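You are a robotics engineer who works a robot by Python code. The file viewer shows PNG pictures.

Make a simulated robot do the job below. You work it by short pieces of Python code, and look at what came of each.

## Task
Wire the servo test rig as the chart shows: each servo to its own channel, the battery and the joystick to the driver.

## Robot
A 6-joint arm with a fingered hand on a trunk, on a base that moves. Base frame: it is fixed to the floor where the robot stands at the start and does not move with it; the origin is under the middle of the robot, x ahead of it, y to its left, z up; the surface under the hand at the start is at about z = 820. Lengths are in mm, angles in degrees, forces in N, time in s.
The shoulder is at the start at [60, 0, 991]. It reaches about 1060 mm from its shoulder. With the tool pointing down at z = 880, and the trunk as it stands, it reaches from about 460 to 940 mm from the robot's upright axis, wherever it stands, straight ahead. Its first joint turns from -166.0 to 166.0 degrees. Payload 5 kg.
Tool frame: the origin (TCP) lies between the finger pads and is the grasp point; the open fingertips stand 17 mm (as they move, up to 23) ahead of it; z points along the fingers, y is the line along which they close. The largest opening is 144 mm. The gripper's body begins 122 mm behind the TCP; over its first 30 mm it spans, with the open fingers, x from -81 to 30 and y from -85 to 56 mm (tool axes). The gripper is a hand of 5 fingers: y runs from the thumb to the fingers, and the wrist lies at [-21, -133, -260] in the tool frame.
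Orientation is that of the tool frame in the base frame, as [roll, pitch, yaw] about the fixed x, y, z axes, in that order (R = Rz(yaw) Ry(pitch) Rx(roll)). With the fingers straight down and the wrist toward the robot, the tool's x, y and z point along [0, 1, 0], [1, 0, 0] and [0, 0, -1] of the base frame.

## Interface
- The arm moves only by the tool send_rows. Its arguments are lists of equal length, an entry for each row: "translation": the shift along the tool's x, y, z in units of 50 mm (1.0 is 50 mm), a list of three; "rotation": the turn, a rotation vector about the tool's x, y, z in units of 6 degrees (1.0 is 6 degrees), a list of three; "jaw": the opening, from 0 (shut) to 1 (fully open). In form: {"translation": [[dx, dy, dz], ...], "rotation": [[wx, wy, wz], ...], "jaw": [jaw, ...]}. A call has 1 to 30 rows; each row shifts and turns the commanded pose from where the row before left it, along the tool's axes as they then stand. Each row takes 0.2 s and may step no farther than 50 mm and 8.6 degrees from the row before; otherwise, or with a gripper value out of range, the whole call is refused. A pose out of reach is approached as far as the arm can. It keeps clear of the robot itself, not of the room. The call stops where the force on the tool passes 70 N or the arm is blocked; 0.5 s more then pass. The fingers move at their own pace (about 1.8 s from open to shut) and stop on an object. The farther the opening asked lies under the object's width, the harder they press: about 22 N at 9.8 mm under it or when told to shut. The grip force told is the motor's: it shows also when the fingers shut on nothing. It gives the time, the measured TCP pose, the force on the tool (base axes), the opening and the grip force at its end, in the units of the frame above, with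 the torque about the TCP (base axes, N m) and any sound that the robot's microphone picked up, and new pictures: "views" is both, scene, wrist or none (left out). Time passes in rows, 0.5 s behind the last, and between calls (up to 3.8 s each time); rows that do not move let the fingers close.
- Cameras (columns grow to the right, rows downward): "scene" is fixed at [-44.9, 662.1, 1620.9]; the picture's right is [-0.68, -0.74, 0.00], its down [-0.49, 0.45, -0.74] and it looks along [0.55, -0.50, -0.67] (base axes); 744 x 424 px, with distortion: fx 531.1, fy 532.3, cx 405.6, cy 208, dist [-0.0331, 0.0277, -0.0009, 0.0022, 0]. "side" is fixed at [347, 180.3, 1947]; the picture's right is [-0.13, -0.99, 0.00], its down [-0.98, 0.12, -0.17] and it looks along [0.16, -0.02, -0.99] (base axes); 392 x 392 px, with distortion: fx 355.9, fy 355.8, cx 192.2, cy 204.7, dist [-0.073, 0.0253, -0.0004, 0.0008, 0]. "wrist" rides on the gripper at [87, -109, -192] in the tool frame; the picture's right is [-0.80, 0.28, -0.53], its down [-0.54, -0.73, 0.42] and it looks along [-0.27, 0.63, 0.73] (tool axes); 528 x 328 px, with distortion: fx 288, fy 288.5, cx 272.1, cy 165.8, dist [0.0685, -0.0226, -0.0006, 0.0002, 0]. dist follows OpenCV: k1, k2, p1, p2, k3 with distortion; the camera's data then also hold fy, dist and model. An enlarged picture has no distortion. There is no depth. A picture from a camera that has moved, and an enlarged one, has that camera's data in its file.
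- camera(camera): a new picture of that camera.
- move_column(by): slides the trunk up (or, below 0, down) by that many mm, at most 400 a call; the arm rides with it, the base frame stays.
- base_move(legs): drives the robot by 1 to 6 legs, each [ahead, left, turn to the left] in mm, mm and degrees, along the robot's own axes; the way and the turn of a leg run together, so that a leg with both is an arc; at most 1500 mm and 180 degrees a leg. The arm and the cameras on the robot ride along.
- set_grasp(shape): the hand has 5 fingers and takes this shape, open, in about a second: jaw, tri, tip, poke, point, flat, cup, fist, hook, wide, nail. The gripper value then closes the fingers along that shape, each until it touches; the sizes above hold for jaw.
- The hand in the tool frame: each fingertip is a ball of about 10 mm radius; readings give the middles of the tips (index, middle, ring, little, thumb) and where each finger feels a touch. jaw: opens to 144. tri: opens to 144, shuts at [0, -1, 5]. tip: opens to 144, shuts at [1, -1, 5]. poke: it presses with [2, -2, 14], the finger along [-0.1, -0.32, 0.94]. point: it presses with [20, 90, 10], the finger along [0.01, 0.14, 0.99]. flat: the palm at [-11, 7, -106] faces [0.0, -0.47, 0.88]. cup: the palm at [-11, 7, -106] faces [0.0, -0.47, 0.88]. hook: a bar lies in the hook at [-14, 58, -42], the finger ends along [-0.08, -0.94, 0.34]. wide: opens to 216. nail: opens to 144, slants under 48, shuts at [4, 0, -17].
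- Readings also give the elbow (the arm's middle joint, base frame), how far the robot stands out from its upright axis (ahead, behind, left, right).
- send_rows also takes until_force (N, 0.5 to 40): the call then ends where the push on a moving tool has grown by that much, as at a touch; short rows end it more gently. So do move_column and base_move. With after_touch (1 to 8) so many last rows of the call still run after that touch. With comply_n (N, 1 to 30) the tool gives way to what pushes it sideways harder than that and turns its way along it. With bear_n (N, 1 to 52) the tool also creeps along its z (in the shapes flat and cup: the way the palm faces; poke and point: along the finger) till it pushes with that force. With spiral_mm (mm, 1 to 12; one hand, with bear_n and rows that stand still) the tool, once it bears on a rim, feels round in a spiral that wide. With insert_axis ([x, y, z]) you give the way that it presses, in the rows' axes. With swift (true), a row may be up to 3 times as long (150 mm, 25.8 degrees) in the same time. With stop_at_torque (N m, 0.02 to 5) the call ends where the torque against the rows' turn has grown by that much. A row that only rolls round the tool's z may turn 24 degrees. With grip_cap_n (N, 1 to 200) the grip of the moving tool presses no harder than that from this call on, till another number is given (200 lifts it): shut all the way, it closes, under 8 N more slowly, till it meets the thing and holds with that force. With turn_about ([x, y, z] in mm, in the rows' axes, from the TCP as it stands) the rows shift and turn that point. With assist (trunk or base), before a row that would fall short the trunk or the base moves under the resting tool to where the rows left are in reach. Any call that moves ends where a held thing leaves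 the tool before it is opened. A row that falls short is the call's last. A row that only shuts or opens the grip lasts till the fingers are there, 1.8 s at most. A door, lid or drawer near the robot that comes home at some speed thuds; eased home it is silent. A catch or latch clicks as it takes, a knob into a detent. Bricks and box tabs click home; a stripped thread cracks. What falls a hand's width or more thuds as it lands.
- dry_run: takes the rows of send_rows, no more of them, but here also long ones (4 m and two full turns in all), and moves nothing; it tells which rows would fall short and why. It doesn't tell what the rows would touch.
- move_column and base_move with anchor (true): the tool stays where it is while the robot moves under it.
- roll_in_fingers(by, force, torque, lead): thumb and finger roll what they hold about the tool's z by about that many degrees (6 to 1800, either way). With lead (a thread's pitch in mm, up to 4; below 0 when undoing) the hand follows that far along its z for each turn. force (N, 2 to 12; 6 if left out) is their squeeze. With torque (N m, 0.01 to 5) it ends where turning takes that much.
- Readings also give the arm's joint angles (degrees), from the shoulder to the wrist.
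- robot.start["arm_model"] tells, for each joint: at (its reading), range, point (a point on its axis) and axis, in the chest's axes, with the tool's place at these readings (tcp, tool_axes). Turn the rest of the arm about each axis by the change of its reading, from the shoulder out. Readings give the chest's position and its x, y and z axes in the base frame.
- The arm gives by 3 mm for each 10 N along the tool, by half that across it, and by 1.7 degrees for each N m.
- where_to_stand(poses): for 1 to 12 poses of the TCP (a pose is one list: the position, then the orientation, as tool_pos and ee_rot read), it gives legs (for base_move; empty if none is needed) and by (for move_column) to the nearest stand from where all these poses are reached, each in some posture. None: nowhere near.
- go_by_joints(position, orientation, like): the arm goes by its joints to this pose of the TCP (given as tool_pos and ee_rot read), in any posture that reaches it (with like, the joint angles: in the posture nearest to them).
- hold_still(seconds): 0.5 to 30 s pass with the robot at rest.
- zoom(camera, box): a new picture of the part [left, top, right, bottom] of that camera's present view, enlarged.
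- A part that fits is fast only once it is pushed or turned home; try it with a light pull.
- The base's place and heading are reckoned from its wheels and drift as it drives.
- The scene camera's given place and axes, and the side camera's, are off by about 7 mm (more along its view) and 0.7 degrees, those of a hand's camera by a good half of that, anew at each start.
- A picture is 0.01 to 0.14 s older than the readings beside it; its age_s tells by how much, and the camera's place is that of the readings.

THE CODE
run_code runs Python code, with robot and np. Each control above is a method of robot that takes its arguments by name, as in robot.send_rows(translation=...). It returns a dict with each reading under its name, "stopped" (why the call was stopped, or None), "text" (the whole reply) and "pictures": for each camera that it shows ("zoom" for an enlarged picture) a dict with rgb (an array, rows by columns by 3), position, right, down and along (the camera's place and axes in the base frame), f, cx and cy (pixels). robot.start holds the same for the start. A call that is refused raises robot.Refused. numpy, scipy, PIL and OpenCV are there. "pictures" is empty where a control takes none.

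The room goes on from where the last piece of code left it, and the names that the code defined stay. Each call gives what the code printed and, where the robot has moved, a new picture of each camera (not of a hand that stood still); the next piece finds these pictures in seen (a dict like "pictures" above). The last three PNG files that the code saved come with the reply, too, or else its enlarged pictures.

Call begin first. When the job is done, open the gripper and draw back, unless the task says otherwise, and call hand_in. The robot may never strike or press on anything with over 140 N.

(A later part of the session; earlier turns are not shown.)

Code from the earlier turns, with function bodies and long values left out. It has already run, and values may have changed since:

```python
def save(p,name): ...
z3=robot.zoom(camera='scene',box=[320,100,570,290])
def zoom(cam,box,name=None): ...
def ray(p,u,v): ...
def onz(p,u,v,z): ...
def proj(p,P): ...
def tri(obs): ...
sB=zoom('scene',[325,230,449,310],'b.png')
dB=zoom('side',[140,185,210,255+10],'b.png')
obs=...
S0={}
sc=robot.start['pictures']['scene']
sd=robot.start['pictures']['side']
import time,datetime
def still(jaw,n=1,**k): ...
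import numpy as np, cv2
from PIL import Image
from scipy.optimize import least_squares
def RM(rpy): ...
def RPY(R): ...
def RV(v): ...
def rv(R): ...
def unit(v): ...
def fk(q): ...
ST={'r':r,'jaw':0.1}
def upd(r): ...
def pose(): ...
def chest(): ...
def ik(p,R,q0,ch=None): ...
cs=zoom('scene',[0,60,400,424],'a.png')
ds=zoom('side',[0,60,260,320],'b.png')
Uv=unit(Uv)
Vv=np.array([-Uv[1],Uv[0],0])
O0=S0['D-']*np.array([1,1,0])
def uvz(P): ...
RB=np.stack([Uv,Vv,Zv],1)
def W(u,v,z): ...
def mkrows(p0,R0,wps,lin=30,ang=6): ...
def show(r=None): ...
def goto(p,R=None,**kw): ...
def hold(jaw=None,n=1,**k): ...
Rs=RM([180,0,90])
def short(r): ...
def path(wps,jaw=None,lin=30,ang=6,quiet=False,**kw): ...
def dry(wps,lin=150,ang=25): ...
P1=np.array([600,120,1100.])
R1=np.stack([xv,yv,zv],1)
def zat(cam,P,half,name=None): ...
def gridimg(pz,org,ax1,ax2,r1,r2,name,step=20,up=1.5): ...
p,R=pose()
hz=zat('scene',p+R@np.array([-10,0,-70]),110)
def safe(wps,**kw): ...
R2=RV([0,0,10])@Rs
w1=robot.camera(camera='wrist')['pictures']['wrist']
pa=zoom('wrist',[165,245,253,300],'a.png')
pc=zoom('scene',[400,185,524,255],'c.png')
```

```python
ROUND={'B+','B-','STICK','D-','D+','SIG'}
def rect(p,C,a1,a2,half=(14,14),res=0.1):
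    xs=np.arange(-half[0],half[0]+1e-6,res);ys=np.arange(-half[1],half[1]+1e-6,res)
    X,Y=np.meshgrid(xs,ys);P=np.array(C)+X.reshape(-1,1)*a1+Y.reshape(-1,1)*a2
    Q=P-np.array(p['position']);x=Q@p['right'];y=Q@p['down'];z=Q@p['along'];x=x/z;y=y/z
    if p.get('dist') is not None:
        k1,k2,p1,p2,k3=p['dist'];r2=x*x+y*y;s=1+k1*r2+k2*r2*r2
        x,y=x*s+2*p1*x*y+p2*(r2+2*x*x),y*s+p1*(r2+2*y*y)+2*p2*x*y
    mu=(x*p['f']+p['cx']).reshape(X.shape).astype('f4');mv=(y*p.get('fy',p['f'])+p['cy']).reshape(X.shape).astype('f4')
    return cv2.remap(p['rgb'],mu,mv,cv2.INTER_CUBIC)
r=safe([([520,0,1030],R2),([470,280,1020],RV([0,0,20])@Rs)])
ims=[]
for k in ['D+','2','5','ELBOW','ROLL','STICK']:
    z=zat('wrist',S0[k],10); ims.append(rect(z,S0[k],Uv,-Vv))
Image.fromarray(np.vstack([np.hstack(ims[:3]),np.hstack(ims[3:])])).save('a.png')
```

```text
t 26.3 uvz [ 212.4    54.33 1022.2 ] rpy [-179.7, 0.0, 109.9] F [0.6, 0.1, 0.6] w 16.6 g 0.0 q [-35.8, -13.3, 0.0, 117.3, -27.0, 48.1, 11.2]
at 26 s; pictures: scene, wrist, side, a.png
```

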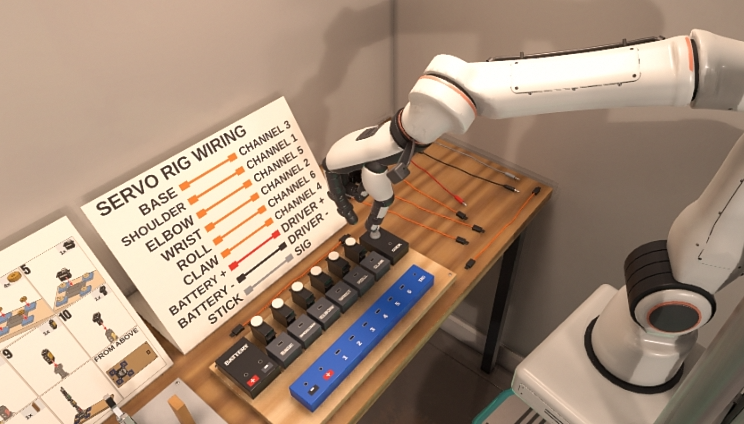

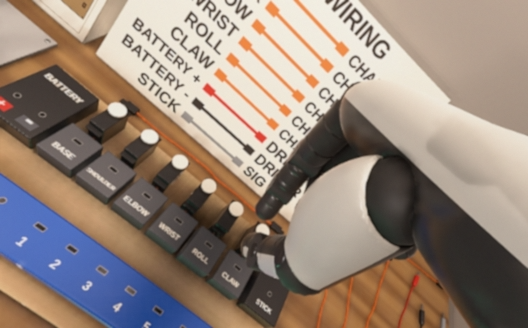

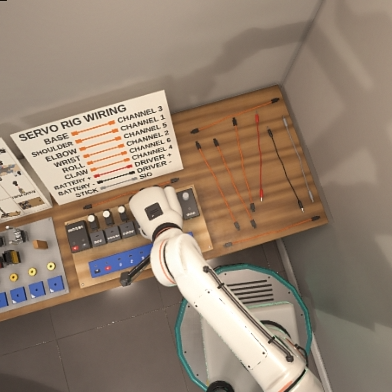

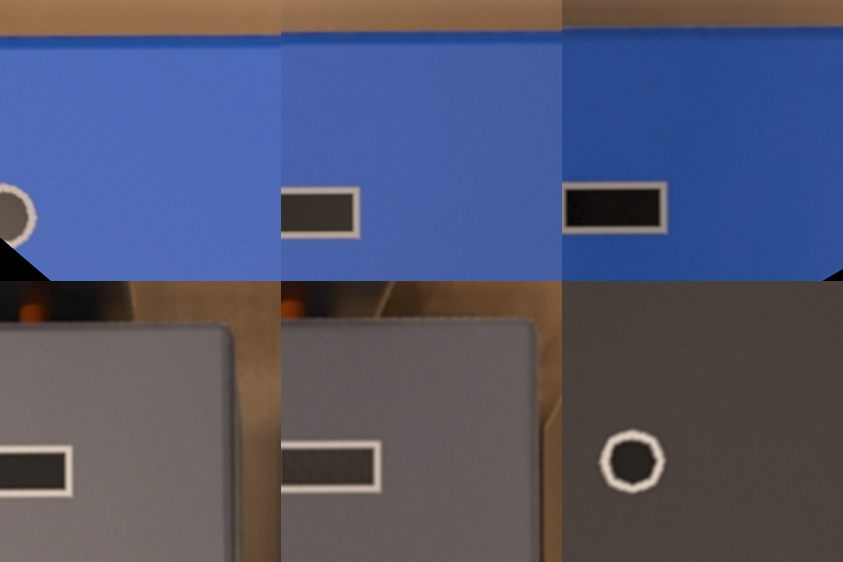

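```python
def tmpl(rnd):
    xs=np.arange(-7,7.001,0.1);ys=np.arange(-4.5,4.501,0.1);X,Y=np.meshgrid(xs,ys)
    if rnd: d=np.hypot(X,Y)-2.8
    else: d=np.maximum(abs(X)-4.95,abs(Y)-2.25)
    return np.exp(-d**2/(2*0.35**2)).astype('f4')
TM={True:tmpl(True),False:tmpl(False)}
def findsock(pz,C,rnd,half=(20,16),U=None,V=None):
    U=Uv if U is None else U; V=Vv if V is None else V
    im=rect(pz,C,U,-V,half)[:,:,0].astype('f4')
    im=im-cv2.GaussianBlur(im,(0,0),8)
    m=cv2.matchTemplate(im,TM[rnd],cv2.TM_CCOEFF_NORMED);_,s,_,(x,y)=cv2.minMaxLoc(m)
    dx=dy=0
    if 0<x<m.shape[1]-1 and 0<y<m.shape[0]-1:
        dx=.5*(m[y,x-1]-m[y,x+1])/(m[y,x-1]-2*m[y,x]+m[y,x+1]);dy=.5*(m[y-1,x]-m[y+1,x])/(m[y-1,x]-2*m[y,x]+m[y+1,x])
    P=np.array(C)+U*((x+dx+70)*.1-half[0])-V*((y+dy+45)*.1-half[1])
    return P,s
def camcoord(p,P):
    Q=np.array(P)-p['position'];return np.array([Q@p['right'],Q@p['down']])/(Q@p['along'])
def camR(p): 
    M=np.stack([p['right'],p['down'],p['along']],1);u,_,vt=np.linalg.svd(M);return u@vt
def zbox(cam,c,P,half):
    H,Wd=c['rgb'].shape[:2]
    u,v=proj(c,P)[0]; d=(np.array(P)-c['position'])@c['along']
    if d<20 or not(3<u<Wd-3 and 3<v<H-3): return None
    hh=max(half*c['f']/d,H/12); hw=hh*Wd/H
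    u=np.clip(u,hw,Wd-hw);v=np.clip(v,hh,H-hh)
    return zoom(cam,[float(u-hw),float(v-hh),float(u+hw),float(v+hh)])
OBS=[]
def survey(cam,Sg,tag,keys=None):
    c=robot.camera(camera=cam)['pictures'][cam];out=[]
    for k in keys or Sg:
        z=zbox(cam,c,Sg[k],22)
        if z is None: continue
        P,s=findsock(z,Sg[k],k in ROUND)
        out.append((k,round(s,2),np.round(RB.T@(P-Sg[k]),1)[:2].tolist()))
        if s>0.6: OBS.append(dict(cam=cam,tag=tag,k=k,xy=camcoord(z,P),pos=np.array(z['position']),R=camR(z),s=s,tool=pose()))
    print(cam,tag,out)
Sg={k:v+W(-10,-5,0)-O0 for k,v in S0.items()}
t0=time.time();survey('wrist',Sg,0);print(time.time()-t0)
```

```text
wrist 0 [('B+', 0.77, [-6.0, -1.1]), ('B-', 0.77, [-5.6, -0.9]), ('BASE', 0.78, [-4.4, -0.7]), ('SHOULDER', 0.78, [-3.2, -0.4]), ('ELBOW', 0.79, [-2.3, 0.0]), ('WRIST', 0.8, [-0.8, 0.3]), ('ROLL', 0.81, [0.5, 0.4]), ('CLAW', 0.8, [1.7, 0.6]), ('STICK', 0.79, [3.0, 1.0]), ('D+', 0.49, [-3.7, -2.5]), ('1', 0.8, [-2.6, -2.2]), ('2', 0.8, [-1.6, -2.2]), ('3', 0.82, [-0.9, -1.9]), ('4', 0.82, [-0.0, -1.7]), ('5', 0.82, [1.0, -1.7])]
8.282158136367798
at 26 s; pictures: 074_zoom.png, 075_zoom.png, 076_zoom.png
```

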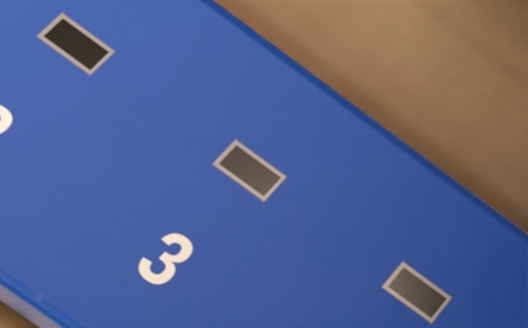

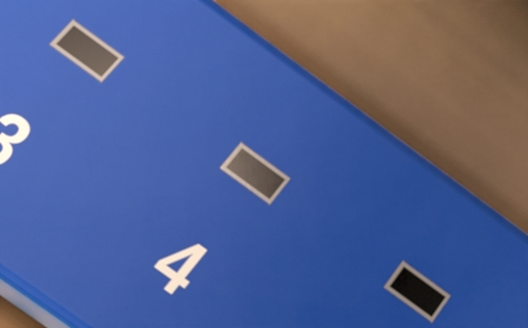

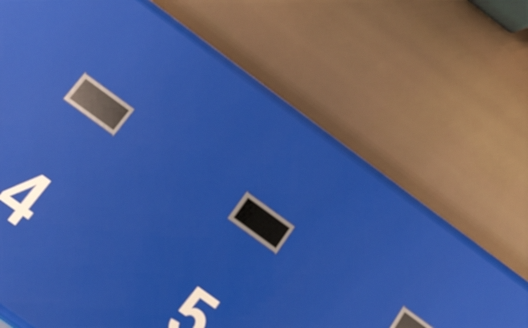

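```python
o0=[o for o in OBS if o['k']=='ELBOW'][0]
def obs_onz(o,z):
    d=o['R']@np.r_[o['xy'],1];return o['pos']+d*(z-o['pos'][2])/d[2]
off=obs_onz(o0,856)-S0['ELBOW'];print(off)
Sg={k:v+off for k,v in S0.items()}
def Rt(yaw,tx=0,ty=0): return RV([0,0,yaw])@Rs@RV([tx,0,0])@RV([0,ty,0])
views=[([400,380,980],Rt(20)),([430,250,940],Rt(10)),([470,330,980],Rt(-30,0,0)),([450,200,960],Rt(55,0,0)),([470,250,1000],Rt(10,-20,0))]
for i,(P,R) in enumerate(views):
    r=safe([(P,R)])
    if r is None or r['stopped']: continue
    hold(n=2)
    survey('wrist',Sg,i+1)
save(robot.camera(camera='wrist')['pictures']['wrist'],'a.png')
```

```text
[-10.46   9.79   8.86]
t 28.1 uvz [100.24   0.96 980.3 ] rpy [179.8, 0.1, 109.9] F [-0.7, 0.3, 0.9] w 16.6 g 0.1 q [-54.9, -8.7, 0.0, 118.9, -44.0, 49.2, 40.3]  
wrist 1 [('B+', 0.82, [-0.8, 1.8]), ('B-', 0.81, [-0.9, 2.2]), ('BASE', 0.81, [-0.5, 2.5]), ('SHOULDER', 0.82, [-0.3, 3.0]), ('ELBOW', 0.76, [-0.3, 3.6]), ('WRIST', 0.47, [0.0, 3.8]), ('ROLL', 0.12, [-4.3, 0.5]), ('CLAW', 0.22, [8.1, -5.1]), ('STICK', 0.77, [1.0, 5.0]), ('D-', 0.8, [0.1, 2.3]), ('D+', 0.81, [0.2, 2.5]), ('1', 0.85, [0.6, 2.9]), ('2', 0.85, [0.9, 3.1]), ('3', 0.84, [0.8, 3.5]), ('4', 0.84, [1.1, 3.9]), ('5', 0.84, [1.3, 3.9])]
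t 30.1 uvz [233.49  10.52 936.4 ] rpy [-179.7, -0.3, 100.0] F [-0.6, -0.7, -0.3] w 16.6 g 0.0 q [-39.9, -17.3, 0.0, 133.0, -41.1, 40.9, 40.1]  
wrist 2 [('B-', 0.77, [-0.8, 2.0]), ('BASE', 0.79, [-0.4, 2.3]), ('SHOULDER', 0.79, [-0.1, 2.7]), ('ELBOW', 0.8, [-0.1, 3.3]), ('WRIST', 0.8, [0.5, 3.6]), ('ROLL', 0.81, [0.9, 3.7]), ('CLAW', 0.29, [0.8, 9.4]), ('STICK', 0.21, [-13.0, 8.6]), ('1', 0.81, [0.6, 2.5]), ('2', 0.81, [0.8, 2.7]), ('3', 0.81, [1.0, 3.0]), ('4', 0.82, [1.2, 3.3]), ('5', 0.84, [1.6, 3.3]), ('6', 0.84, [1.9, 3.5]), ('SIG', 0.74, [2.4, 3.9])]
t 32.5 uvz [159.26  58.59 978.  ] rpy [-180.0, -0.1, 60.1] F [0.0, -0.3, 0.2] w 16.6 g 0.1 q [-53.3, 5.3, 0.0, 104.2, -63.4, 83.6, 72.8]  
wrist 3 [('BASE', 0.76, [2.9, 2.6]), ('SHOULDER', 0.8, [3.2, 3.0]), ('ELBOW', 0.79, [3.2, 3.4]), ('WRIST', 0.81, [3.5, 3.9]), ('ROLL', 0.8, [3.7, 4.1]), ('CLAW', 0.81, [3.9, 4.4]), ('STICK', 0.17, [-0.3, 8.0]), ('4', 0.83, [4.6, 3.5]), ('5', 0.83, [4.8, 3.6]), ('6', 0.83, [5.0, 3.7]), ('SIG', 0.28, [-11.1, -0.9])]
t 37.0 uvz [288.01  21.34 960.8 ] rpy [180.0, -0.1, 144.8] F [-0.6, 0.2, -0.4] w 16.6 g 0.1 q [-13.0, -15.0, 0.0, 127.5, 21.9, 51.2, -76.0]  
wrist 4 [('B+', 0.84, [-1.9, -3.6]), ('B-', 0.84, [-2.6, -3.2]), ('BASE', 0.85, [-2.5, -2.8]), ('SHOULDER', 0.84, [-2.6, -2.3]), ('ELBOW', 0.83, [-2.9, -1.7]), ('WRIST', 0.82, [-2.4, -1.4]), ('ROLL', 0.82, [-2.2, -1.1]), ('CLAW', 0.82, [-2.1, -0.8]), ('STICK', 0.31, [-8.8, -11.5]), ('D-', 0.83, [-1.8, -2.9]), ('D+', 0.83, [-2.1, -2.6]), ('1', 0.85, [-1.9, -2.2]), ('2', 0.85, [-2.0, -2.0]), ('3', 0.84, [-1.9, -1.6]), ('4', 0.83, [-2.1, -1.3]), ('5', 0.83, [-1.8, -1.2]), ('6', 0.83, [-1.8, -1.0]), ('SIG', 0.72, [-1.4, -0.6])]
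t 39.8 uvz [ 241.43   46.7  1000.2 ] rpy [159.7, 0.3, 99.8] F [0.0, 0.1, -0.3] w 16.6 g 0.1 q [-43.6, -25.0, 0.0, 138.7, -74.7, 36.0, 72.5]  
wrist 5 [('SHOULDER', 0.78, [0.1, 4.1]), ('ELBOW', 0.79, [0.1, 4.7]), ('WRIST', 0.8, [0.7, 5.0]), ('ROLL', 0.81, [1.3, 5.2]), ('CLAW', 0.82, [1.7, 5.6]), ('STICK', 0.77, [2.4, 6.4]), ('3', 0.8, [1.1, 4.3])]
at 40 s; pictures: scene, wrist, side, a.png
```

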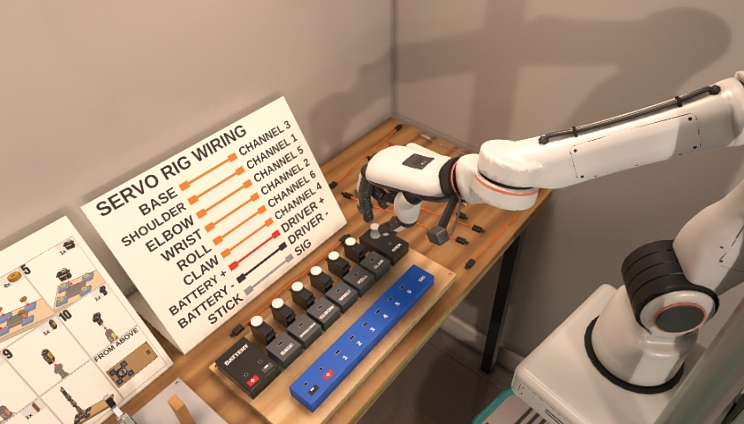

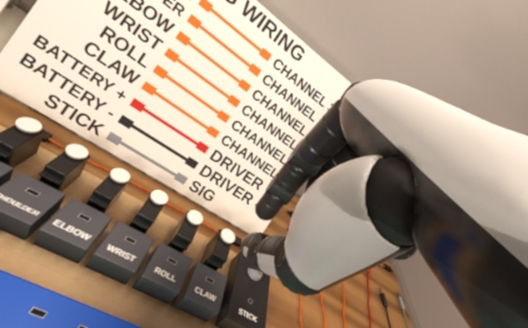

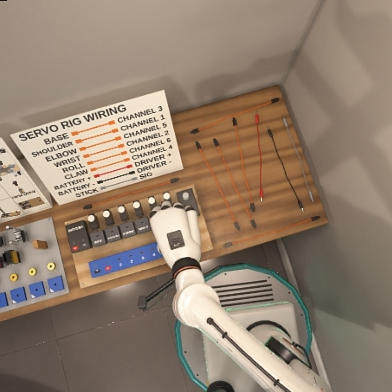

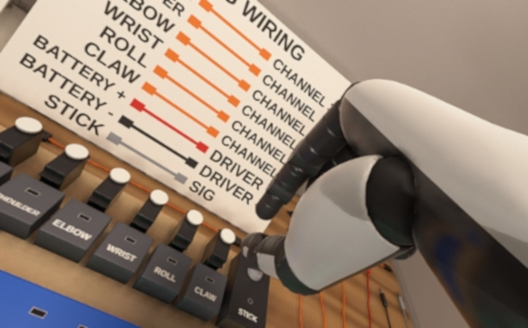

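```python
r=safe([([500,200,1050],Rt(10)),([540,-20,1050],Rt(10))])
r=hold(n=3);show()
for cam in('scene','side'):
    Sx={k:onz(*obs[k][0 if cam=='scene' else 1],856) for k in obs}
    survey(cam,Sx,cam)
KEYS=list(S0)
def ba(OBS,pose_sig=(0.5,0.1)):
    tags=sorted({o['tag'] for o in OBS if o['cam']=='wrist'})
    def unpack(x):
        C={'wrist':x[0:6],'scene':x[6:12],'side':x[12:18]}
        S={k:np.array([x[19+2*i],x[20+2*i],x[18]]) for i,k in enumerate(KEYS)}
        Pn={t:x[55+6*i:61+6*i] for i,t in enumerate(tags)}
        return C,S,Pn
    def f(x,full=False):
        C,S,Pn=unpack(x);res=[]
        for o in OBS:
            c=C[o['cam']].copy()
            if o['cam']=='wrist': c=c+Pn[o['tag']]
            R=o['R']@RV(c[3:]);pos=o['pos']+o['R']@c[:3]
            Q=R.T@(S[o['k']]-pos);res+=list((Q[:2]-o['xy']*Q[2])/(0.1 if o['cam']=='wrist' else 0.15))
        if full: return np.array(res).reshape(-1,2)
        res+=list(C['wrist']/[4,4,4,.5,.5,.5])+list(C['scene']/[8,8,12,.8,.8,.8])+list(C['side']/[8,8,12,.8,.8,.8])
        for t in tags: res+=list(Pn[t]/([pose_sig[0]]*3+[pose_sig[1]]*3))
        return np.array(res)
    x0=np.zeros(55+6*len(tags));x0[18]=856
    for i,k in enumerate(KEYS): x0[19+2*i:21+2*i]=Sg[k][:2]
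    s=least_squares(f,x0,loss='soft_l1',f_scale=2)
    return unpack(s.x),f(s.x,True),s
(C,S,Pn),res,s=ba(OBS)
print(C);print(Pn);print(res.std(0),abs(res).max())
for k in S: print(k,S[k],uvz(S[k]))
save(robot.camera(camera='wrist')['pictures']['wrist'],'a.png')
```

```text
t 43.2 uvz [ 515.42   69.31 1049.9 ] rpy [-179.9, -0.6, 100.1] F [0.1, 0.5, 0.6] w 16.6 g 0.0 q [10.5, -14.9, 0.0, 114.9, 3.3, 54.1, -43.0]  
t 43.9 uvz [ 514.55   71.28 1050.7 ] rpy [-180.0, -0.3, 99.9] F [-0.7, 0.1, -0.6] w 16.6 g 0.0 q [10.3, -14.9, 0.0, 114.8, 2.8, 54.0, -42.6]  
scene scene [('B+', 0.78, [-0.1, 0.0]), ('B-', 0.78, [0.0, 0.2]), ('BASE', 0.77, [0.2, 0.1]), ('SHOULDER', 0.77, [0.1, 0.4]), ('ELBOW', 0.77, [0.1, 0.3]), ('WRIST', 0.78, [0.1, 0.0]), ('ROLL', 0.78, [0.1, 0.0]), ('CLAW', 0.79, [-0.0, 0.0]), ('STICK', 0.68, [-0.0, 0.2]), ('D-', 0.78, [0.1, 0.2]), ('D+', 0.79, [0.1, 0.2]), ('1', 0.8, [0.2, 0.4]), ('2', 0.8, [0.4, 0.3]), ('3', 0.81, [-0.0, 0.1]), ('4', 0.81, [0.0, 0.3]), ('5', 0.82, [0.1, 0.0]), ('6', 0.81, [0.1, 0.0]), ('SIG', 0.69, [-0.0, -0.1])]
side side [('B+', 0.81, [-0.0, 0.3]), ('B-', 0.81, [-0.3, 0.4]), ('BASE', 0.81, [-0.2, 0.4]), ('SHOULDER', 0.81, [-0.0, 0.2]), ('ELBOW', 0.81, [-0.3, 0.3]), ('WRIST', 0.81, [-0.1, 0.6]), ('ROLL', 0.83, [0.1, 0.5]), ('CLAW', 0.83, [0.2, 0.4]), ('STICK', 0.71, [-0.0, 0.1]), ('D-', 0.84, [-0.1, 0.4]), ('D+', 0.82, [-0.3, 0.4]), ('1', 0.85, [0.0, 0.4]), ('2', 0.85, [0.1, 0.1]), ('3', 0.85, [-0.0, 0.3]), ('4', 0.85, [-0.2, 0.3]), ('5', 0.84, [-0.1, 0.2]), ('6', 0.68, [-0.2, 0.1]), ('SIG', 0.51, [0.1, 0.2])]
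{'wrist': array([ 3.25,  2.21, -1.7 , -0.18,  0.18,  0.39]), 'scene': array([ -3.62,  -7.21, -11.32,  -0.33,   0.67,  -0.34]), 'side': array([-1.18,  1.8 , -2.17, -0.21, -0.52, -0.12])}
{0: array([ 0.1 , -0.56, -0.19,  0.11,  0.03, -0.06]), 1: array([ 0.24,  0.29,  0.02, -0.08,  0.02, -0.01]), 2: array([-0.59,  0.01,  0.04,  0.01, -0.06,  0.01]), 3: array([ 0.16,  0.05,  0.23, -0.04,  0.05,  0.02]), 4: array([ 0.24, -0.  , -0.08,  0.03,  0.02,  0.04]), 5: array([-0.17,  0.19, -0.03, -0.03, -0.07,  0.01])}
[0.22 0.26] 0.8513972959385304
B+ [450.58 545.15 862.42] [-53.89  78.57 862.42]
B- [455.6  515.47 862.42] [-23.79  78.49 862.42]
BASE [463.03 471.97 862.42] [ 20.34  78.44 862.42]
SHOULDER [471.08 424.56 862.42] [ 68.44  78.35 862.42]
ELBOW [479.13 377.1  862.42] [116.57  78.24 862.42]
WRIST [487.2  329.68 862.42] [164.67  78.16 862.42]
ROLL [495.28 282.24 862.42] [212.79  78.09 862.42]
CLAW [503.37 234.81 862.42] [260.91  78.02 862.42]
STICK [512.69 179.52 862.42] [316.98  77.84 862.42]
D- [372.66 483.06 862.42] [ -5.89  -8.74 862.42]
D+ [378.39 449.5  862.42] [ 28.15  -8.78 862.42]
1 [385.1  409.92 862.42] [ 68.3   -8.87 862.42]
2 [390.98 375.32 862.42] [103.39  -8.94 862.42]
3 [396.85 340.74 862.42] [138.46  -9.02 862.42]
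4 [402.74 306.15 862.42] [173.55  -9.07 862.42]
5 [408.63 271.57 862.42] [208.63  -9.12 862.42]
6 [414.53 237.   862.42] [243.7   -9.16 862.42]
SIG [421.02 198.46 862.42] [282.78  -9.3  862.42]
at 44 s; pictures: scene, wrist, side, a.png
```

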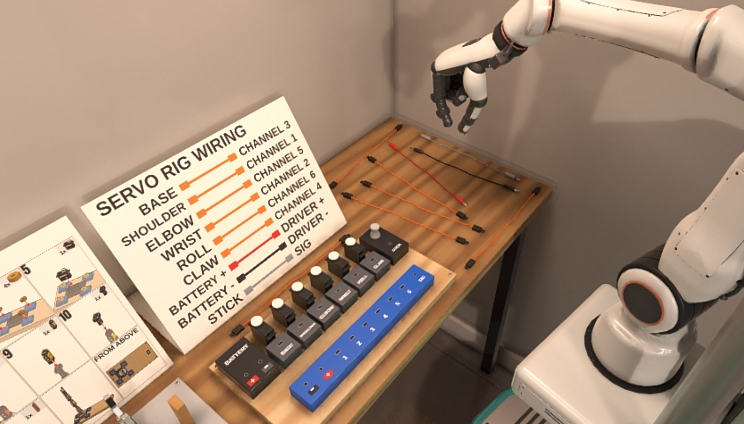

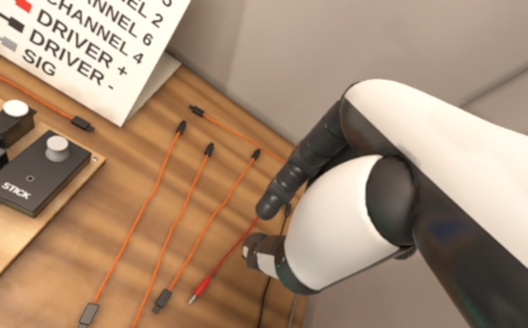

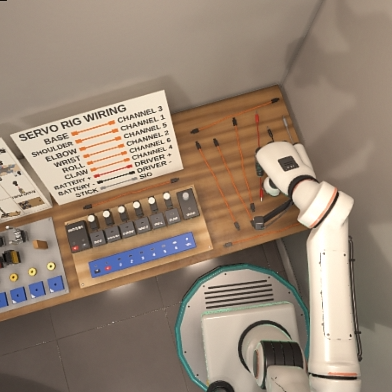

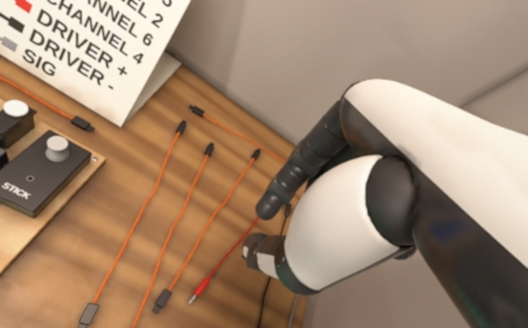

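```python
Ub=unit(S['SIG']-S['D-']);Vb=np.array([-Ub[1],Ub[0],0])
G={'R':np.stack([Ub,Vb,[0,0,1.]],1),'t':S['D-']*np.array([1,1,0])}   # rig frame -> base
G0={k:v.copy() for k,v in G.items()}
SK={k:G['R'].T@(v-G['t']) for k,v in S.items()}
CAL={k:v.copy() for k,v in C.items()}
EU,EV,EZ=np.eye(3)
def toG(P,g=None): g=g or G; return g['R'].T@(np.array(P,float)-g['t'])
def toB(P): return G['R']@np.array(P,float)+G['t']
def pose():
    r=ST['r']; return toG(r['tool_pos']),G['R'].T@RM(r['ee_rot'])
def chest():
    r=ST['r']; return toG(r['chest position']),G['R'].T@np.array(r['chest axes']).T
def fixp(p,cam):
    g=G if cam=='wrist' else G0
    R=camR(p);c=CAL[cam];pos=np.array(p['position'])+R@c[:3];R=g['R'].T@R@RV(c[3:])
    q=dict(p);q.update(position=toG(pos,g),right=R[:,0],down=R[:,1],along=R[:,2],cam=cam);return q
def cam(c,name=None):
    p=fixp(robot.camera(camera=c)['pictures'][c],c)
    if name: save(p,name)
    return p
def zoom(c,box,name=None):
    p=fixp(robot.zoom(camera=c,box=box)['pictures']['zoom'],c)
    if name: save(p,name)
    return p
def zat(c,P,half,name=None,full=None):
    z=zbox(c,full or cam(c),P,half)
    if z is not None and name: save(z,name)
    return z
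def show(r=None):
    r=r or ST['r'];p,R=pose()
    print('t',r['time_s'],'p',p,'x',R[:,0],'z',R[:,2],'F',G['R'].T@np.array(r['contact_force']),'w',r['width'],'g',r['gripper_force'],'q',r['joint angles'],'STOP '+r['stopped'] if r['stopped'] else '')
def topview(pz,u0,u1,v0,v1,z,res=0.5,name=None,step=50):
    im=rect(pz,[(u0+u1)/2,(v0+v1)/2,z],EU,-EV,((u1-u0)/2,(v1-v0)/2),res).copy()
    ov=im.copy()
    for u in np.arange(np.ceil(u0/step)*step,u1,step):
        x=int(round((u-u0)/res));cv2.line(ov,(x,0),(x,im.shape[0]),(0,255,255),1)
        for I in(im,ov):cv2.putText(I,str(int(u)),(x+2,12),0,0.45,(255,255,0),1)
    for v in np.arange(np.ceil(v0/step)*step,v1,step):
        y=int(round((v1-v)/res));cv2.line(ov,(0,y),(im.shape[1],y),(0,255,255),1)
        for I in(im,ov):cv2.putText(I,str(int(v)),(2,y-2),0,0.45,(255,255,0),1)
    im=cv2.addWeighted(im,.75,ov,.25,0)
    if name: Image.fromarray(im).save(name)
    return im
for k in SK: print(k,SK[k])
def raw(p,c): return fixp(p,c)
Pc=raw(z3['pictures']['zoom'],'scene')
topview(Pc,300,780,-110,450,825,0.6,'a.png')
csG,dsG,scG,sdG=raw(cs,'scene'),raw(ds,'side'),raw(sc,'scene'),raw(sd,'side')
for nm,a,b in [('chTL',(100,166),(19,112)),('chTR',(336,42),(249,49)),('chBR',(411,189),(280,165)),('chBL',(221,341),(92,219))]:
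    print(nm,tri([(csG,*a),(dsG,*b)]))
for nm,a,b in [('tabFR',(553,188),(327,224)),('tabBR',(393,118),(276,84))]: print(nm,tri([(scG,*a),(sdG,*b)]))
print('screw',tri([(raw(sB,'scene'),705,234),(raw(dB,'side'),365.5,302)]))
print('horn',tri([(raw(sB,'scene'),179,61),(raw(dB,'side'),155,54)]))
print('knob',tri([(Pc,215.5,283),(raw(dB,'side'),248,50)]))
print('redtip',tri([(raw(pc,'scene'),397,125),(raw(pa,'wrist'),329,229)]))
print('plug corners',[tri([(raw(pc,'scene'),*a),(raw(pa,'wrist'),*b)]) for a,b in [((355,156),(201,138)),((336,169),(146,102)),((394,180),(135,246)),((374,195),(77,208))]])
topview(raw(zoom('side',[0,150,260,330]) and robot.zoom(camera='side',box=[20,150,240,330])['pictures']['zoom'],'side'),-160,400,-120,280,825,0.7,'b.png')
```

```text
B+ [-48.17  87.21 862.42]
B- [-18.07  87.19 862.42]
BASE [ 26.07  87.23 862.42]
SHOULDER [ 74.16  87.23 862.42]
ELBOW [122.29  87.21 862.42]
WRIST [170.39  87.23 862.42]
ROLL [218.52  87.25 862.42]
CLAW [266.63  87.27 862.42]
STICK [322.71  87.2  862.42]
D- [  0.     0.   862.42]
D+ [ 34.04   0.02 862.42]
1 [ 74.19   0.01 862.42]
2 [109.28   0.01 862.42]
3 [144.35   0.   862.42]
4 [179.44   0.02 862.42]
5 [214.52   0.03 862.42]
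6 [249.59   0.06 862.42]
SIG [288.67   0.   862.42]
chTL (array([ -73.8 ,  375.94, 1088.93]), [0.62, 0.62])
chTR (array([ 341.87,  374.26, 1085.22]), [0.52, 0.52])
chBR (array([347.44, 227.19, 816.07]), [0.87, 0.87])
chBL (array([-80.12, 224.23, 827.12]), [1.56, 1.56])
tabFR (array([729.59, -81.21, 826.2 ]), [0.34, 0.34])
tabBR (array([736.56, 417.68, 818.17]), [6.92, 6.92])
screw (array([349.56, -42.12, 836.2 ]), [0.15, 0.15])
horn (array([266.49, 142.13, 878.39]), [0.03, 0.03])
knob (array([322.98, 126.62, 884.09]), [0.09, 0.09])
redtip (array([552.75,  48.38, 823.  ]), [0.73, 0.73])
plug corners [(array([525.52,  50.51, 825.66]), [0.17, 0.17]), (array([514.42,  51.53, 826.39]), [0.4, 0.4]), (array([523.16,  31.54, 826.01]), [0.29, 0.29]), (array([512.27,  33.05, 825.44]), [0.49, 0.49])]
at 44 s; pictures: a.png, b.png
```

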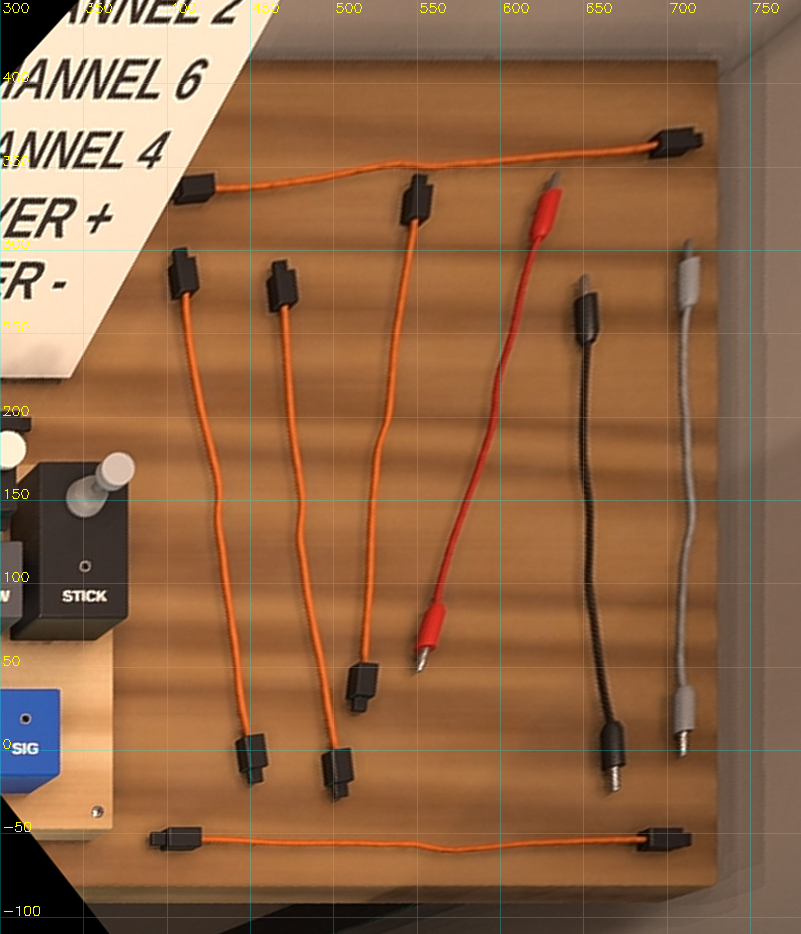

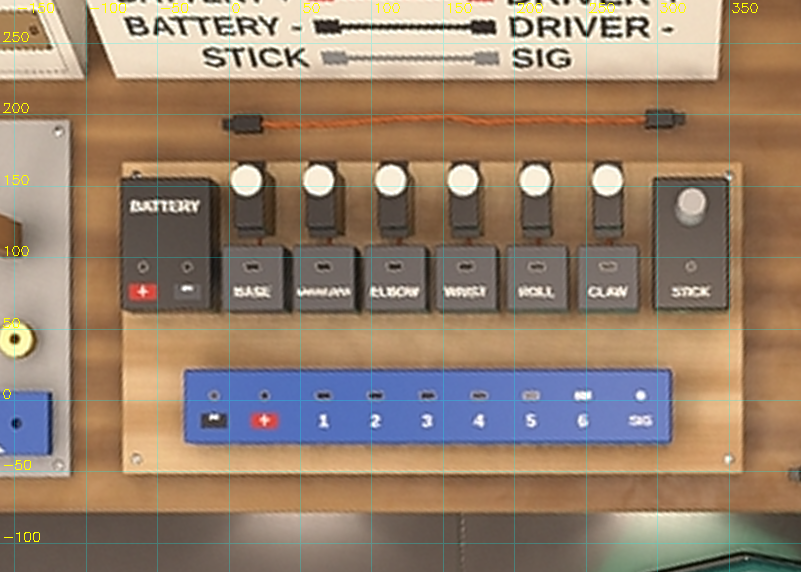

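```python
def path(wps,jaw=None,lin=30,ang=6,quiet=False,settle=2,**kw):
    if jaw is not None: ST['jaw']=jaw
    p0,R0=pose();T,Ro,_=mkrows(p0,R0,wps,lin,ang)
    if not kw: T+=[[0,0,0]]*settle;Ro+=[[0,0,0]]*settle
    for i in range(0,len(T),30):
        r=upd(robot.send_rows(translation=T[i:i+30],rotation=Ro[i:i+30],jaw=[ST['jaw']]*len(T[i:i+30]),**kw))
        if short(r): r['stopped']=(r['stopped'] or '')+' '.join(short(r))
        if r['stopped']: break
    if not quiet or r['stopped']: show(r)
    return r
def Rg(yaw,tx=0,ty=0): return RV([0,0,yaw])@Rs@RV([tx,0,0])@RV([0,ty,0])   # in rig frame
print(chest())
r=safe([([350,0,1120],Rg(10)),([50,-150,1150],Rg(90))])
cam('wrist','a.png')
r=safe([([0,-250,1150],Rg(150))])
cam('wrist','b.png')
```

```text
(array([ 413.92, -448.84,  992.2 ]), array([[ 0.17, -0.99, -0.  ],
       [ 0.99,  0.17,  0.  ],
       [-0.  , -0.  ,  1.  ]]))
t 51.0 p [  54.04 -149.73 1148.3 ] x [-1. -0. -0.] z [ 0. -0. -1.] F [0.48 1.03 0.4 ] w 16.6 g 0.1 q [-82.5, -13.3, 0.0, 99.7, -65.8, 99.4, 43.4] 
t 53.5 p [  -1.79 -253.24 1149.3 ] x [-0.5  -0.87 -0.01] z [ 0.01  0.01 -1.  ] F [ 0.48 -0.18  1.2 ] w 16.6 g 0.1 q [-83.6, -21.5, 0.0, 106.3, -29.4, 70.1, -3.4]
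at 54 s; pictures: scene, wrist, side, a.png, b.png
```

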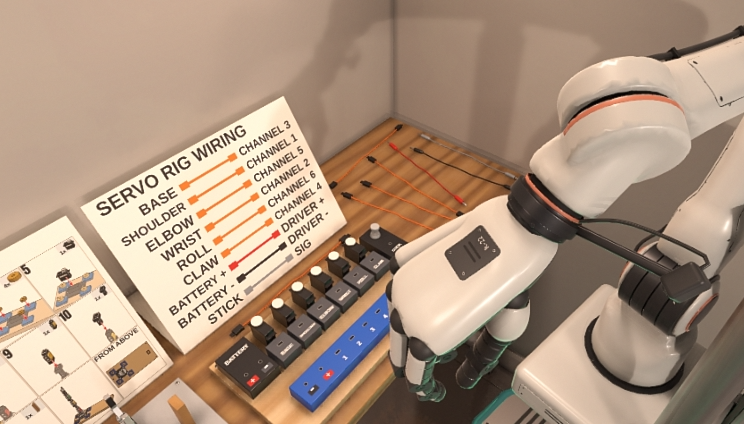

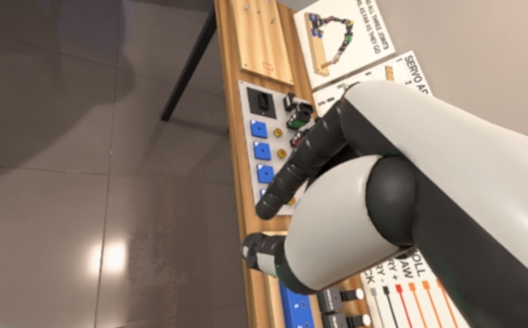

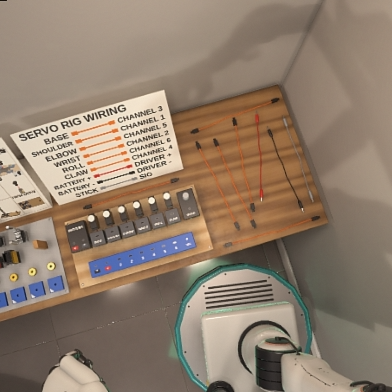

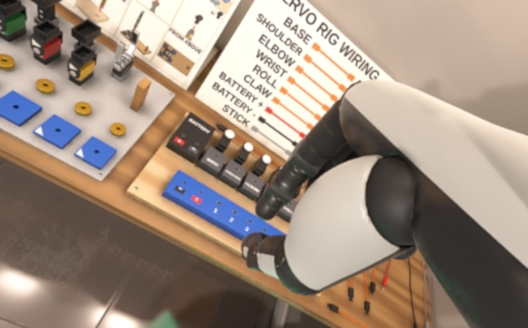

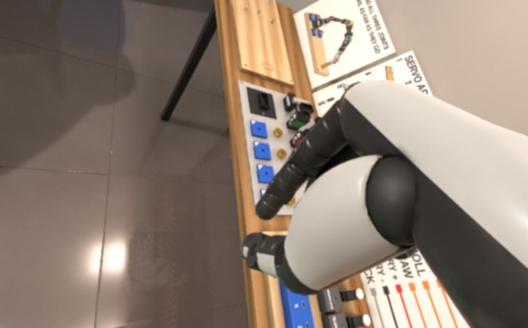

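```python
r=safe([([-20,-450,1150],Rg(210)),([0,-620,1150],Rg(265))])
w=cam('wrist','a.png')
for P in [(400,-1100,0),(100,-1100,0),(700,-1100,0),(-100,-1000,0)]: print(P,proj(w,P))
```

```text
NOT RUN: would fall short: row 6 (row 6: the arm would meet the robot's body; short by 29.0 mm and 9.0 degrees; no clear posture reaches the last pose from here; it does with the base -71.0 mm ahead and 71.0 to the left; it does with the tool turned by [-11.0, 10.0, 0.0] degrees about the base axes; with assist the robot looks for a place from which the rows are in reach)
fingertips at the last pose, as now bent (base frame): [[-254.0, 377.0, 1147.0], [-232.0, 391.0, 1219.0], [-229.0, 415.0, 1230.0], [-228.0, 432.0, 1239.0], [-218.0, 381.0, 1148.0]]
(400, -1100, 0) [[1201.31 -422.15]]
(100, -1100, 0) [[-88.81 310.02]]
(700, -1100, 0) [[ 12725.16 -10760.19]]
(-100, -1000, 0) [[-226.08  306.57]]
at 54 s; pictures: scene, wrist, side, a.png
```

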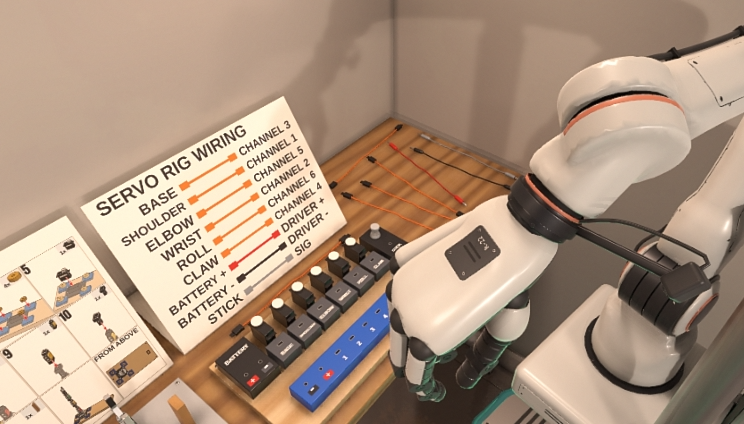

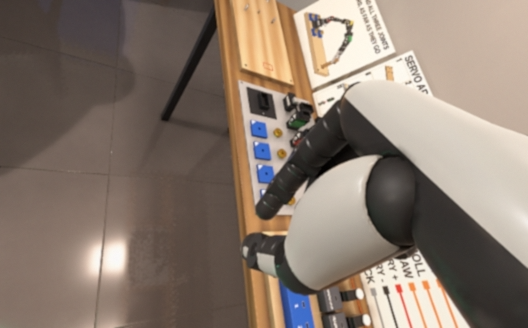

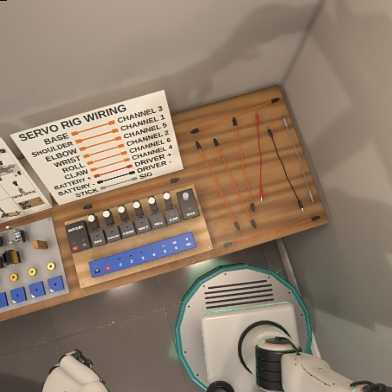

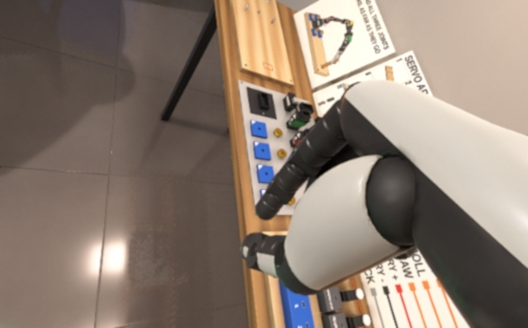

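```python
r=safe([([-100,-400,1150],Rg(210)),([-120,-480,1150],Rg(255))])
w=cam('wrist','a.png')
for P in [(400,-1100,0),(100,-1100,0),(700,-1100,0),(-100,-1000,0)]: print(P,proj(w,P))
```

```text
t 57.9 p [-120.84 -479.29 1151.  ] x [ 0.96 -0.26 -0.  ] z [-0.   -0.01 -1.  ] F [-0.38  0.17  0.2 ] w 16.6 g 0.2 q [-94.6, 14.2, 0.0, 69.0, 2.0, 108.2, -112.5] 
(400, -1100, 0) [[ 11.82 126.08]]
(100, -1100, 0) [[ 98.25 152.71]]
(700, -1100, 0) [[-96.27  92.31]]
(-100, -1000, 0) [[139.19 185.74]]
at 58 s; pictures: scene, wrist, side, a.png
```

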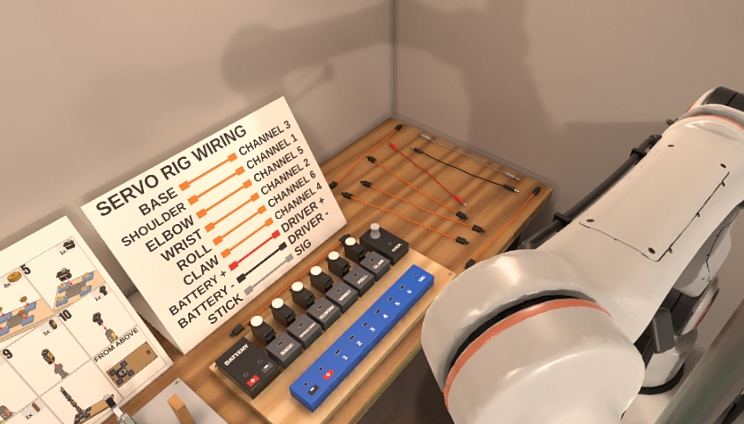

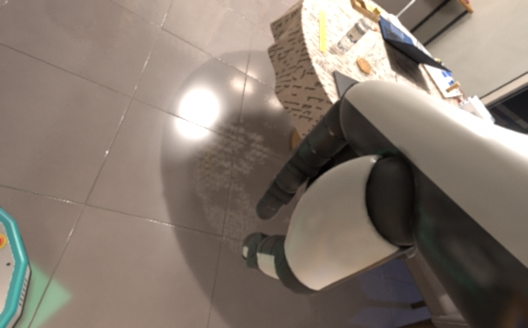

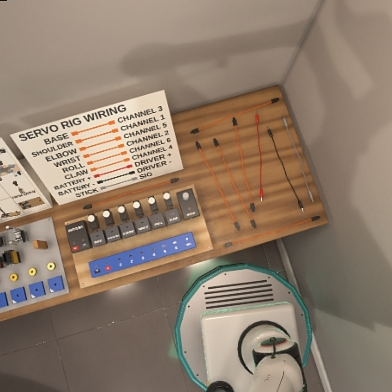

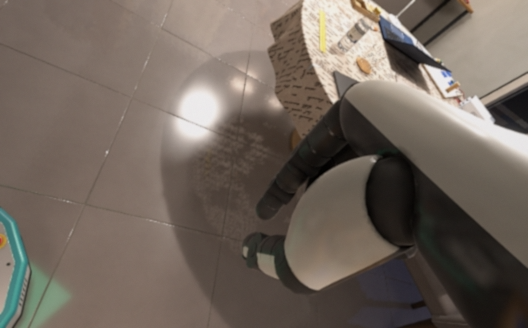

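```python
for px in [(303,5),(305,50),(335,90)]: print(onz(w,*px,750))
print(onz(w,275,90,500),onz(w,295,140,0),onz(w,162,130,0))
r=safe([([-100,-400,1150],Rg(210)),([0,-250,1150],Rg(150)),([200,-20,1120],Rg(110))])
scf=cam('scene')
P1=np.array([330,90,1050.]);xv=-unit(P1+np.array([0,0,60])-scf['position']);
yv=unit(np.cross([0,0,-1.],xv));zv=np.cross(xv,yv);R1=np.stack([xv,yv,zv],1);print(R1)
r=safe([(P1,R1)])
p,R=pose()
hz=zat('scene',p+R@np.array([0,-20,-70]),110)
gridimg(hz,p,R[:,1],R[:,2],(-140,100),(-160,20),'a.png')
```

```text
[ -468.74 -1750.02   750.  ]
[ -479.53 -1437.     750.  ]
[ -633.66 -1302.34   750.  ]
[ -495.4  -1436.88   500.  ] [ -978.69 -1669.       0.  ] [ -116.63 -1337.83     0.  ]
t 64.5 p [ 196.05  -18.97 1118.5 ] x [-0.94 -0.35  0.01] z [-0.   -0.01 -1.  ] F [-0.05 -0.3   0.2 ] w 16.6 g 0.0 q [-41.7, -24.2, 0.0, 112.6, -25.9, 65.3, -3.5] 
[[-0.64 -0.63 -0.45]
 [-0.52  0.78 -0.36]
 [ 0.57  0.   -0.82]]
t 67.1 p [ 335.1    91.39 1053.6 ] x [-0.64 -0.52  0.57] z [-0.44 -0.35 -0.82] F [-0.1  -0.59  0.1 ] w 16.6 g 0.1 q [4.8, 8.5, 0.0, 98.0, 21.7, 95.0, -82.6]
at 67 s; pictures: scene, wrist, side, a.png
```

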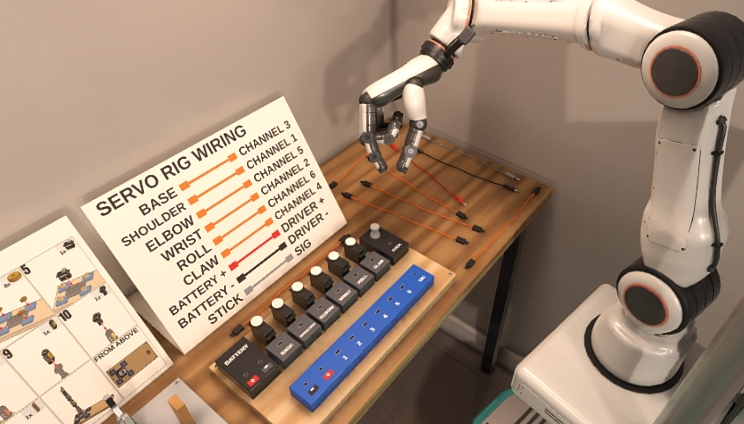

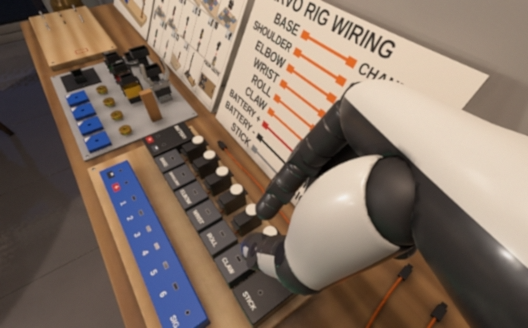

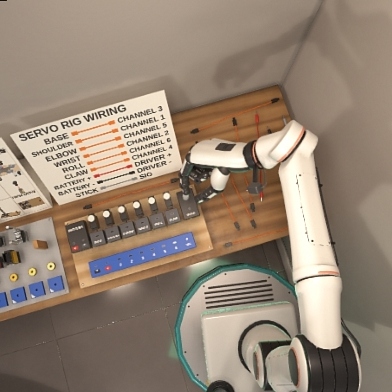

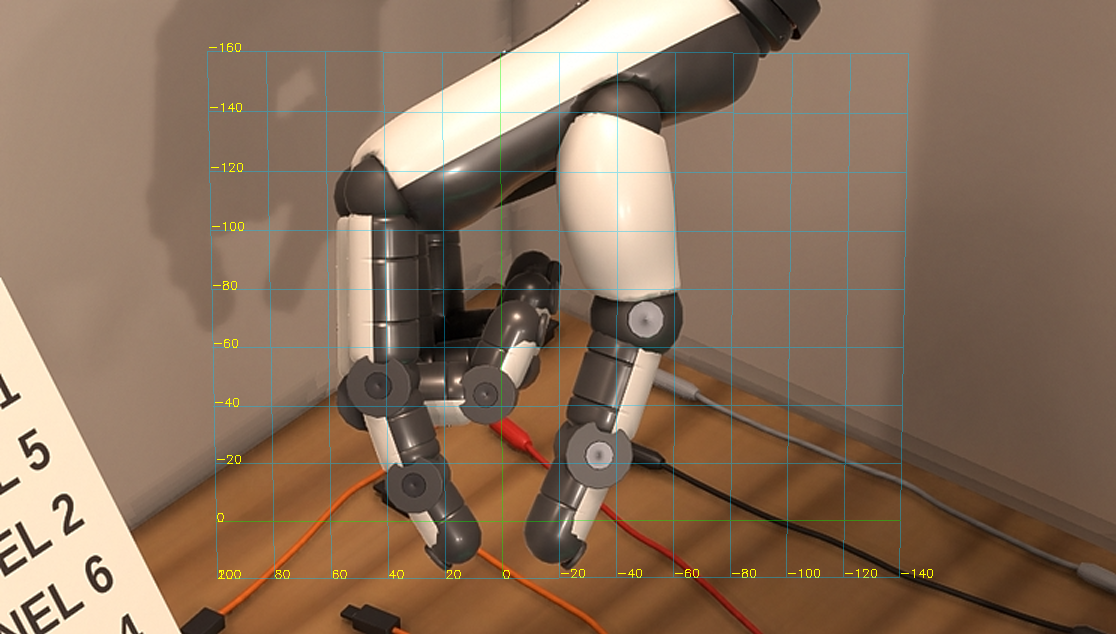

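```python
def drive(du,dv,**k):
    d=G['R']@np.array([du,dv,0.]);h=np.radians(ST['r']['robot x, y, heading'][2])
    a=d[0]*np.cos(h)+d[1]*np.sin(h);l=-d[0]*np.sin(h)+d[1]*np.cos(h)
    r=upd(robot.base_move(legs=[[float(a),float(l),0]],**k));print('drive',r['stopped'],r['robot x, y, heading'],chest()[0]);return r
def seesocks(keys=None,half=(16,14),thr=0.68,c=None):
    c=c or cam('wrist');out=[]
    for k in keys or SK:
        z=zbox('wrist',c,SK[k],20)
        if z is None: continue
        P,s=findsock(z,SK[k],k in ROUND,half,EU,EV)
        if s>thr: out.append((k,z['position'],unit(P-z['position']),P,s))
    return out
def reloc(keys=None,apply=True,fitz=True):
    o=seesocks(keys)
    print('seen',[(k,(P-SK[k])[:2].round(1).tolist()) for k,_,_,P,_ in o])
    if len(o)<3: print('too few');return None
    cen=np.mean([SK[k] for k,*_ in o],0)
    def f(x):
        R=RV([0,0,x[3]]);res=[]
        for k,c,d,_,_ in o:
            e=R@(SK[k]-cen)+cen+x[:3]-c;res+=list((e-d*(e@d))/0.1)
        return np.r_[res,x[2]/(0.3 if fitz else 0.001)]
    s=least_squares(f,np.zeros(4),loss='soft_l1');x=s.x;print('reloc',x,'rms',0.1*np.sqrt(np.mean(s.fun**2)))
    if apply:
        R=RV([0,0,x[3]]);G['t']=G['t']+G['R']@(cen+x[:3]-R@cen);G['R']=G['R']@R
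    return x
print('before');reloc(apply=False)
drive(-114,-171)
hold(n=3);show()
x=reloc()
cam('wrist','a.png');
```

```text
before
seen [('B+', [-1.2, -2.3]), ('B-', [-1.2, -2.3]), ('BASE', [-1.4, -2.3]), ('SHOULDER', [-1.5, -2.3]), ('ELBOW', [-1.7, -2.3]), ('WRIST', [-1.8, -2.3]), ('ROLL', [-1.9, -2.3]), ('CLAW', [-2.0, -2.3]), ('D-', [-1.3, -2.0]), ('D+', [-1.4, -2.1]), ('1', [-1.5, -2.1]), ('2', [-1.7, -2.1]), ('3', [-1.8, -2.1]), ('4', [-1.9, -2.1]), ('5', [-1.9, -2.1]), ('6', [-2.0, -2.1]), ('SIG', [-2.1, -2.1])]
reloc [-2.46 -2.17 -1.02 -0.01] rms 0.05333229382262858
drive None [-185.8, 77.7, 0.1] [ 302.46 -617.66  990.8 ]
t 69.5 p [ 222.52  -78.65 1053.  ] x [-0.64 -0.52  0.57] z [-0.44 -0.35 -0.82] F [0.17 0.38 0.  ] w 16.6 g 0.1 q [4.9, 8.5, 0.0, 98.0, 21.7, 95.0, -82.6] 
seen [('B+', [0.3, 2.3]), ('B-', [0.3, 2.3]), ('BASE', [0.2, 2.3]), ('STICK', [-0.1, 2.3]), ('D-', [0.4, 2.4]), ('D+', [0.3, 2.4]), ('1', [0.2, 2.4]), ('3', [0.1, 2.4]), ('SIG', [-0.0, 2.4])]
reloc [-0.06  2.54 -0.4   0.  ] rms 0.032125114180105364
at 70 s; pictures: scene, wrist, side, a.png
```

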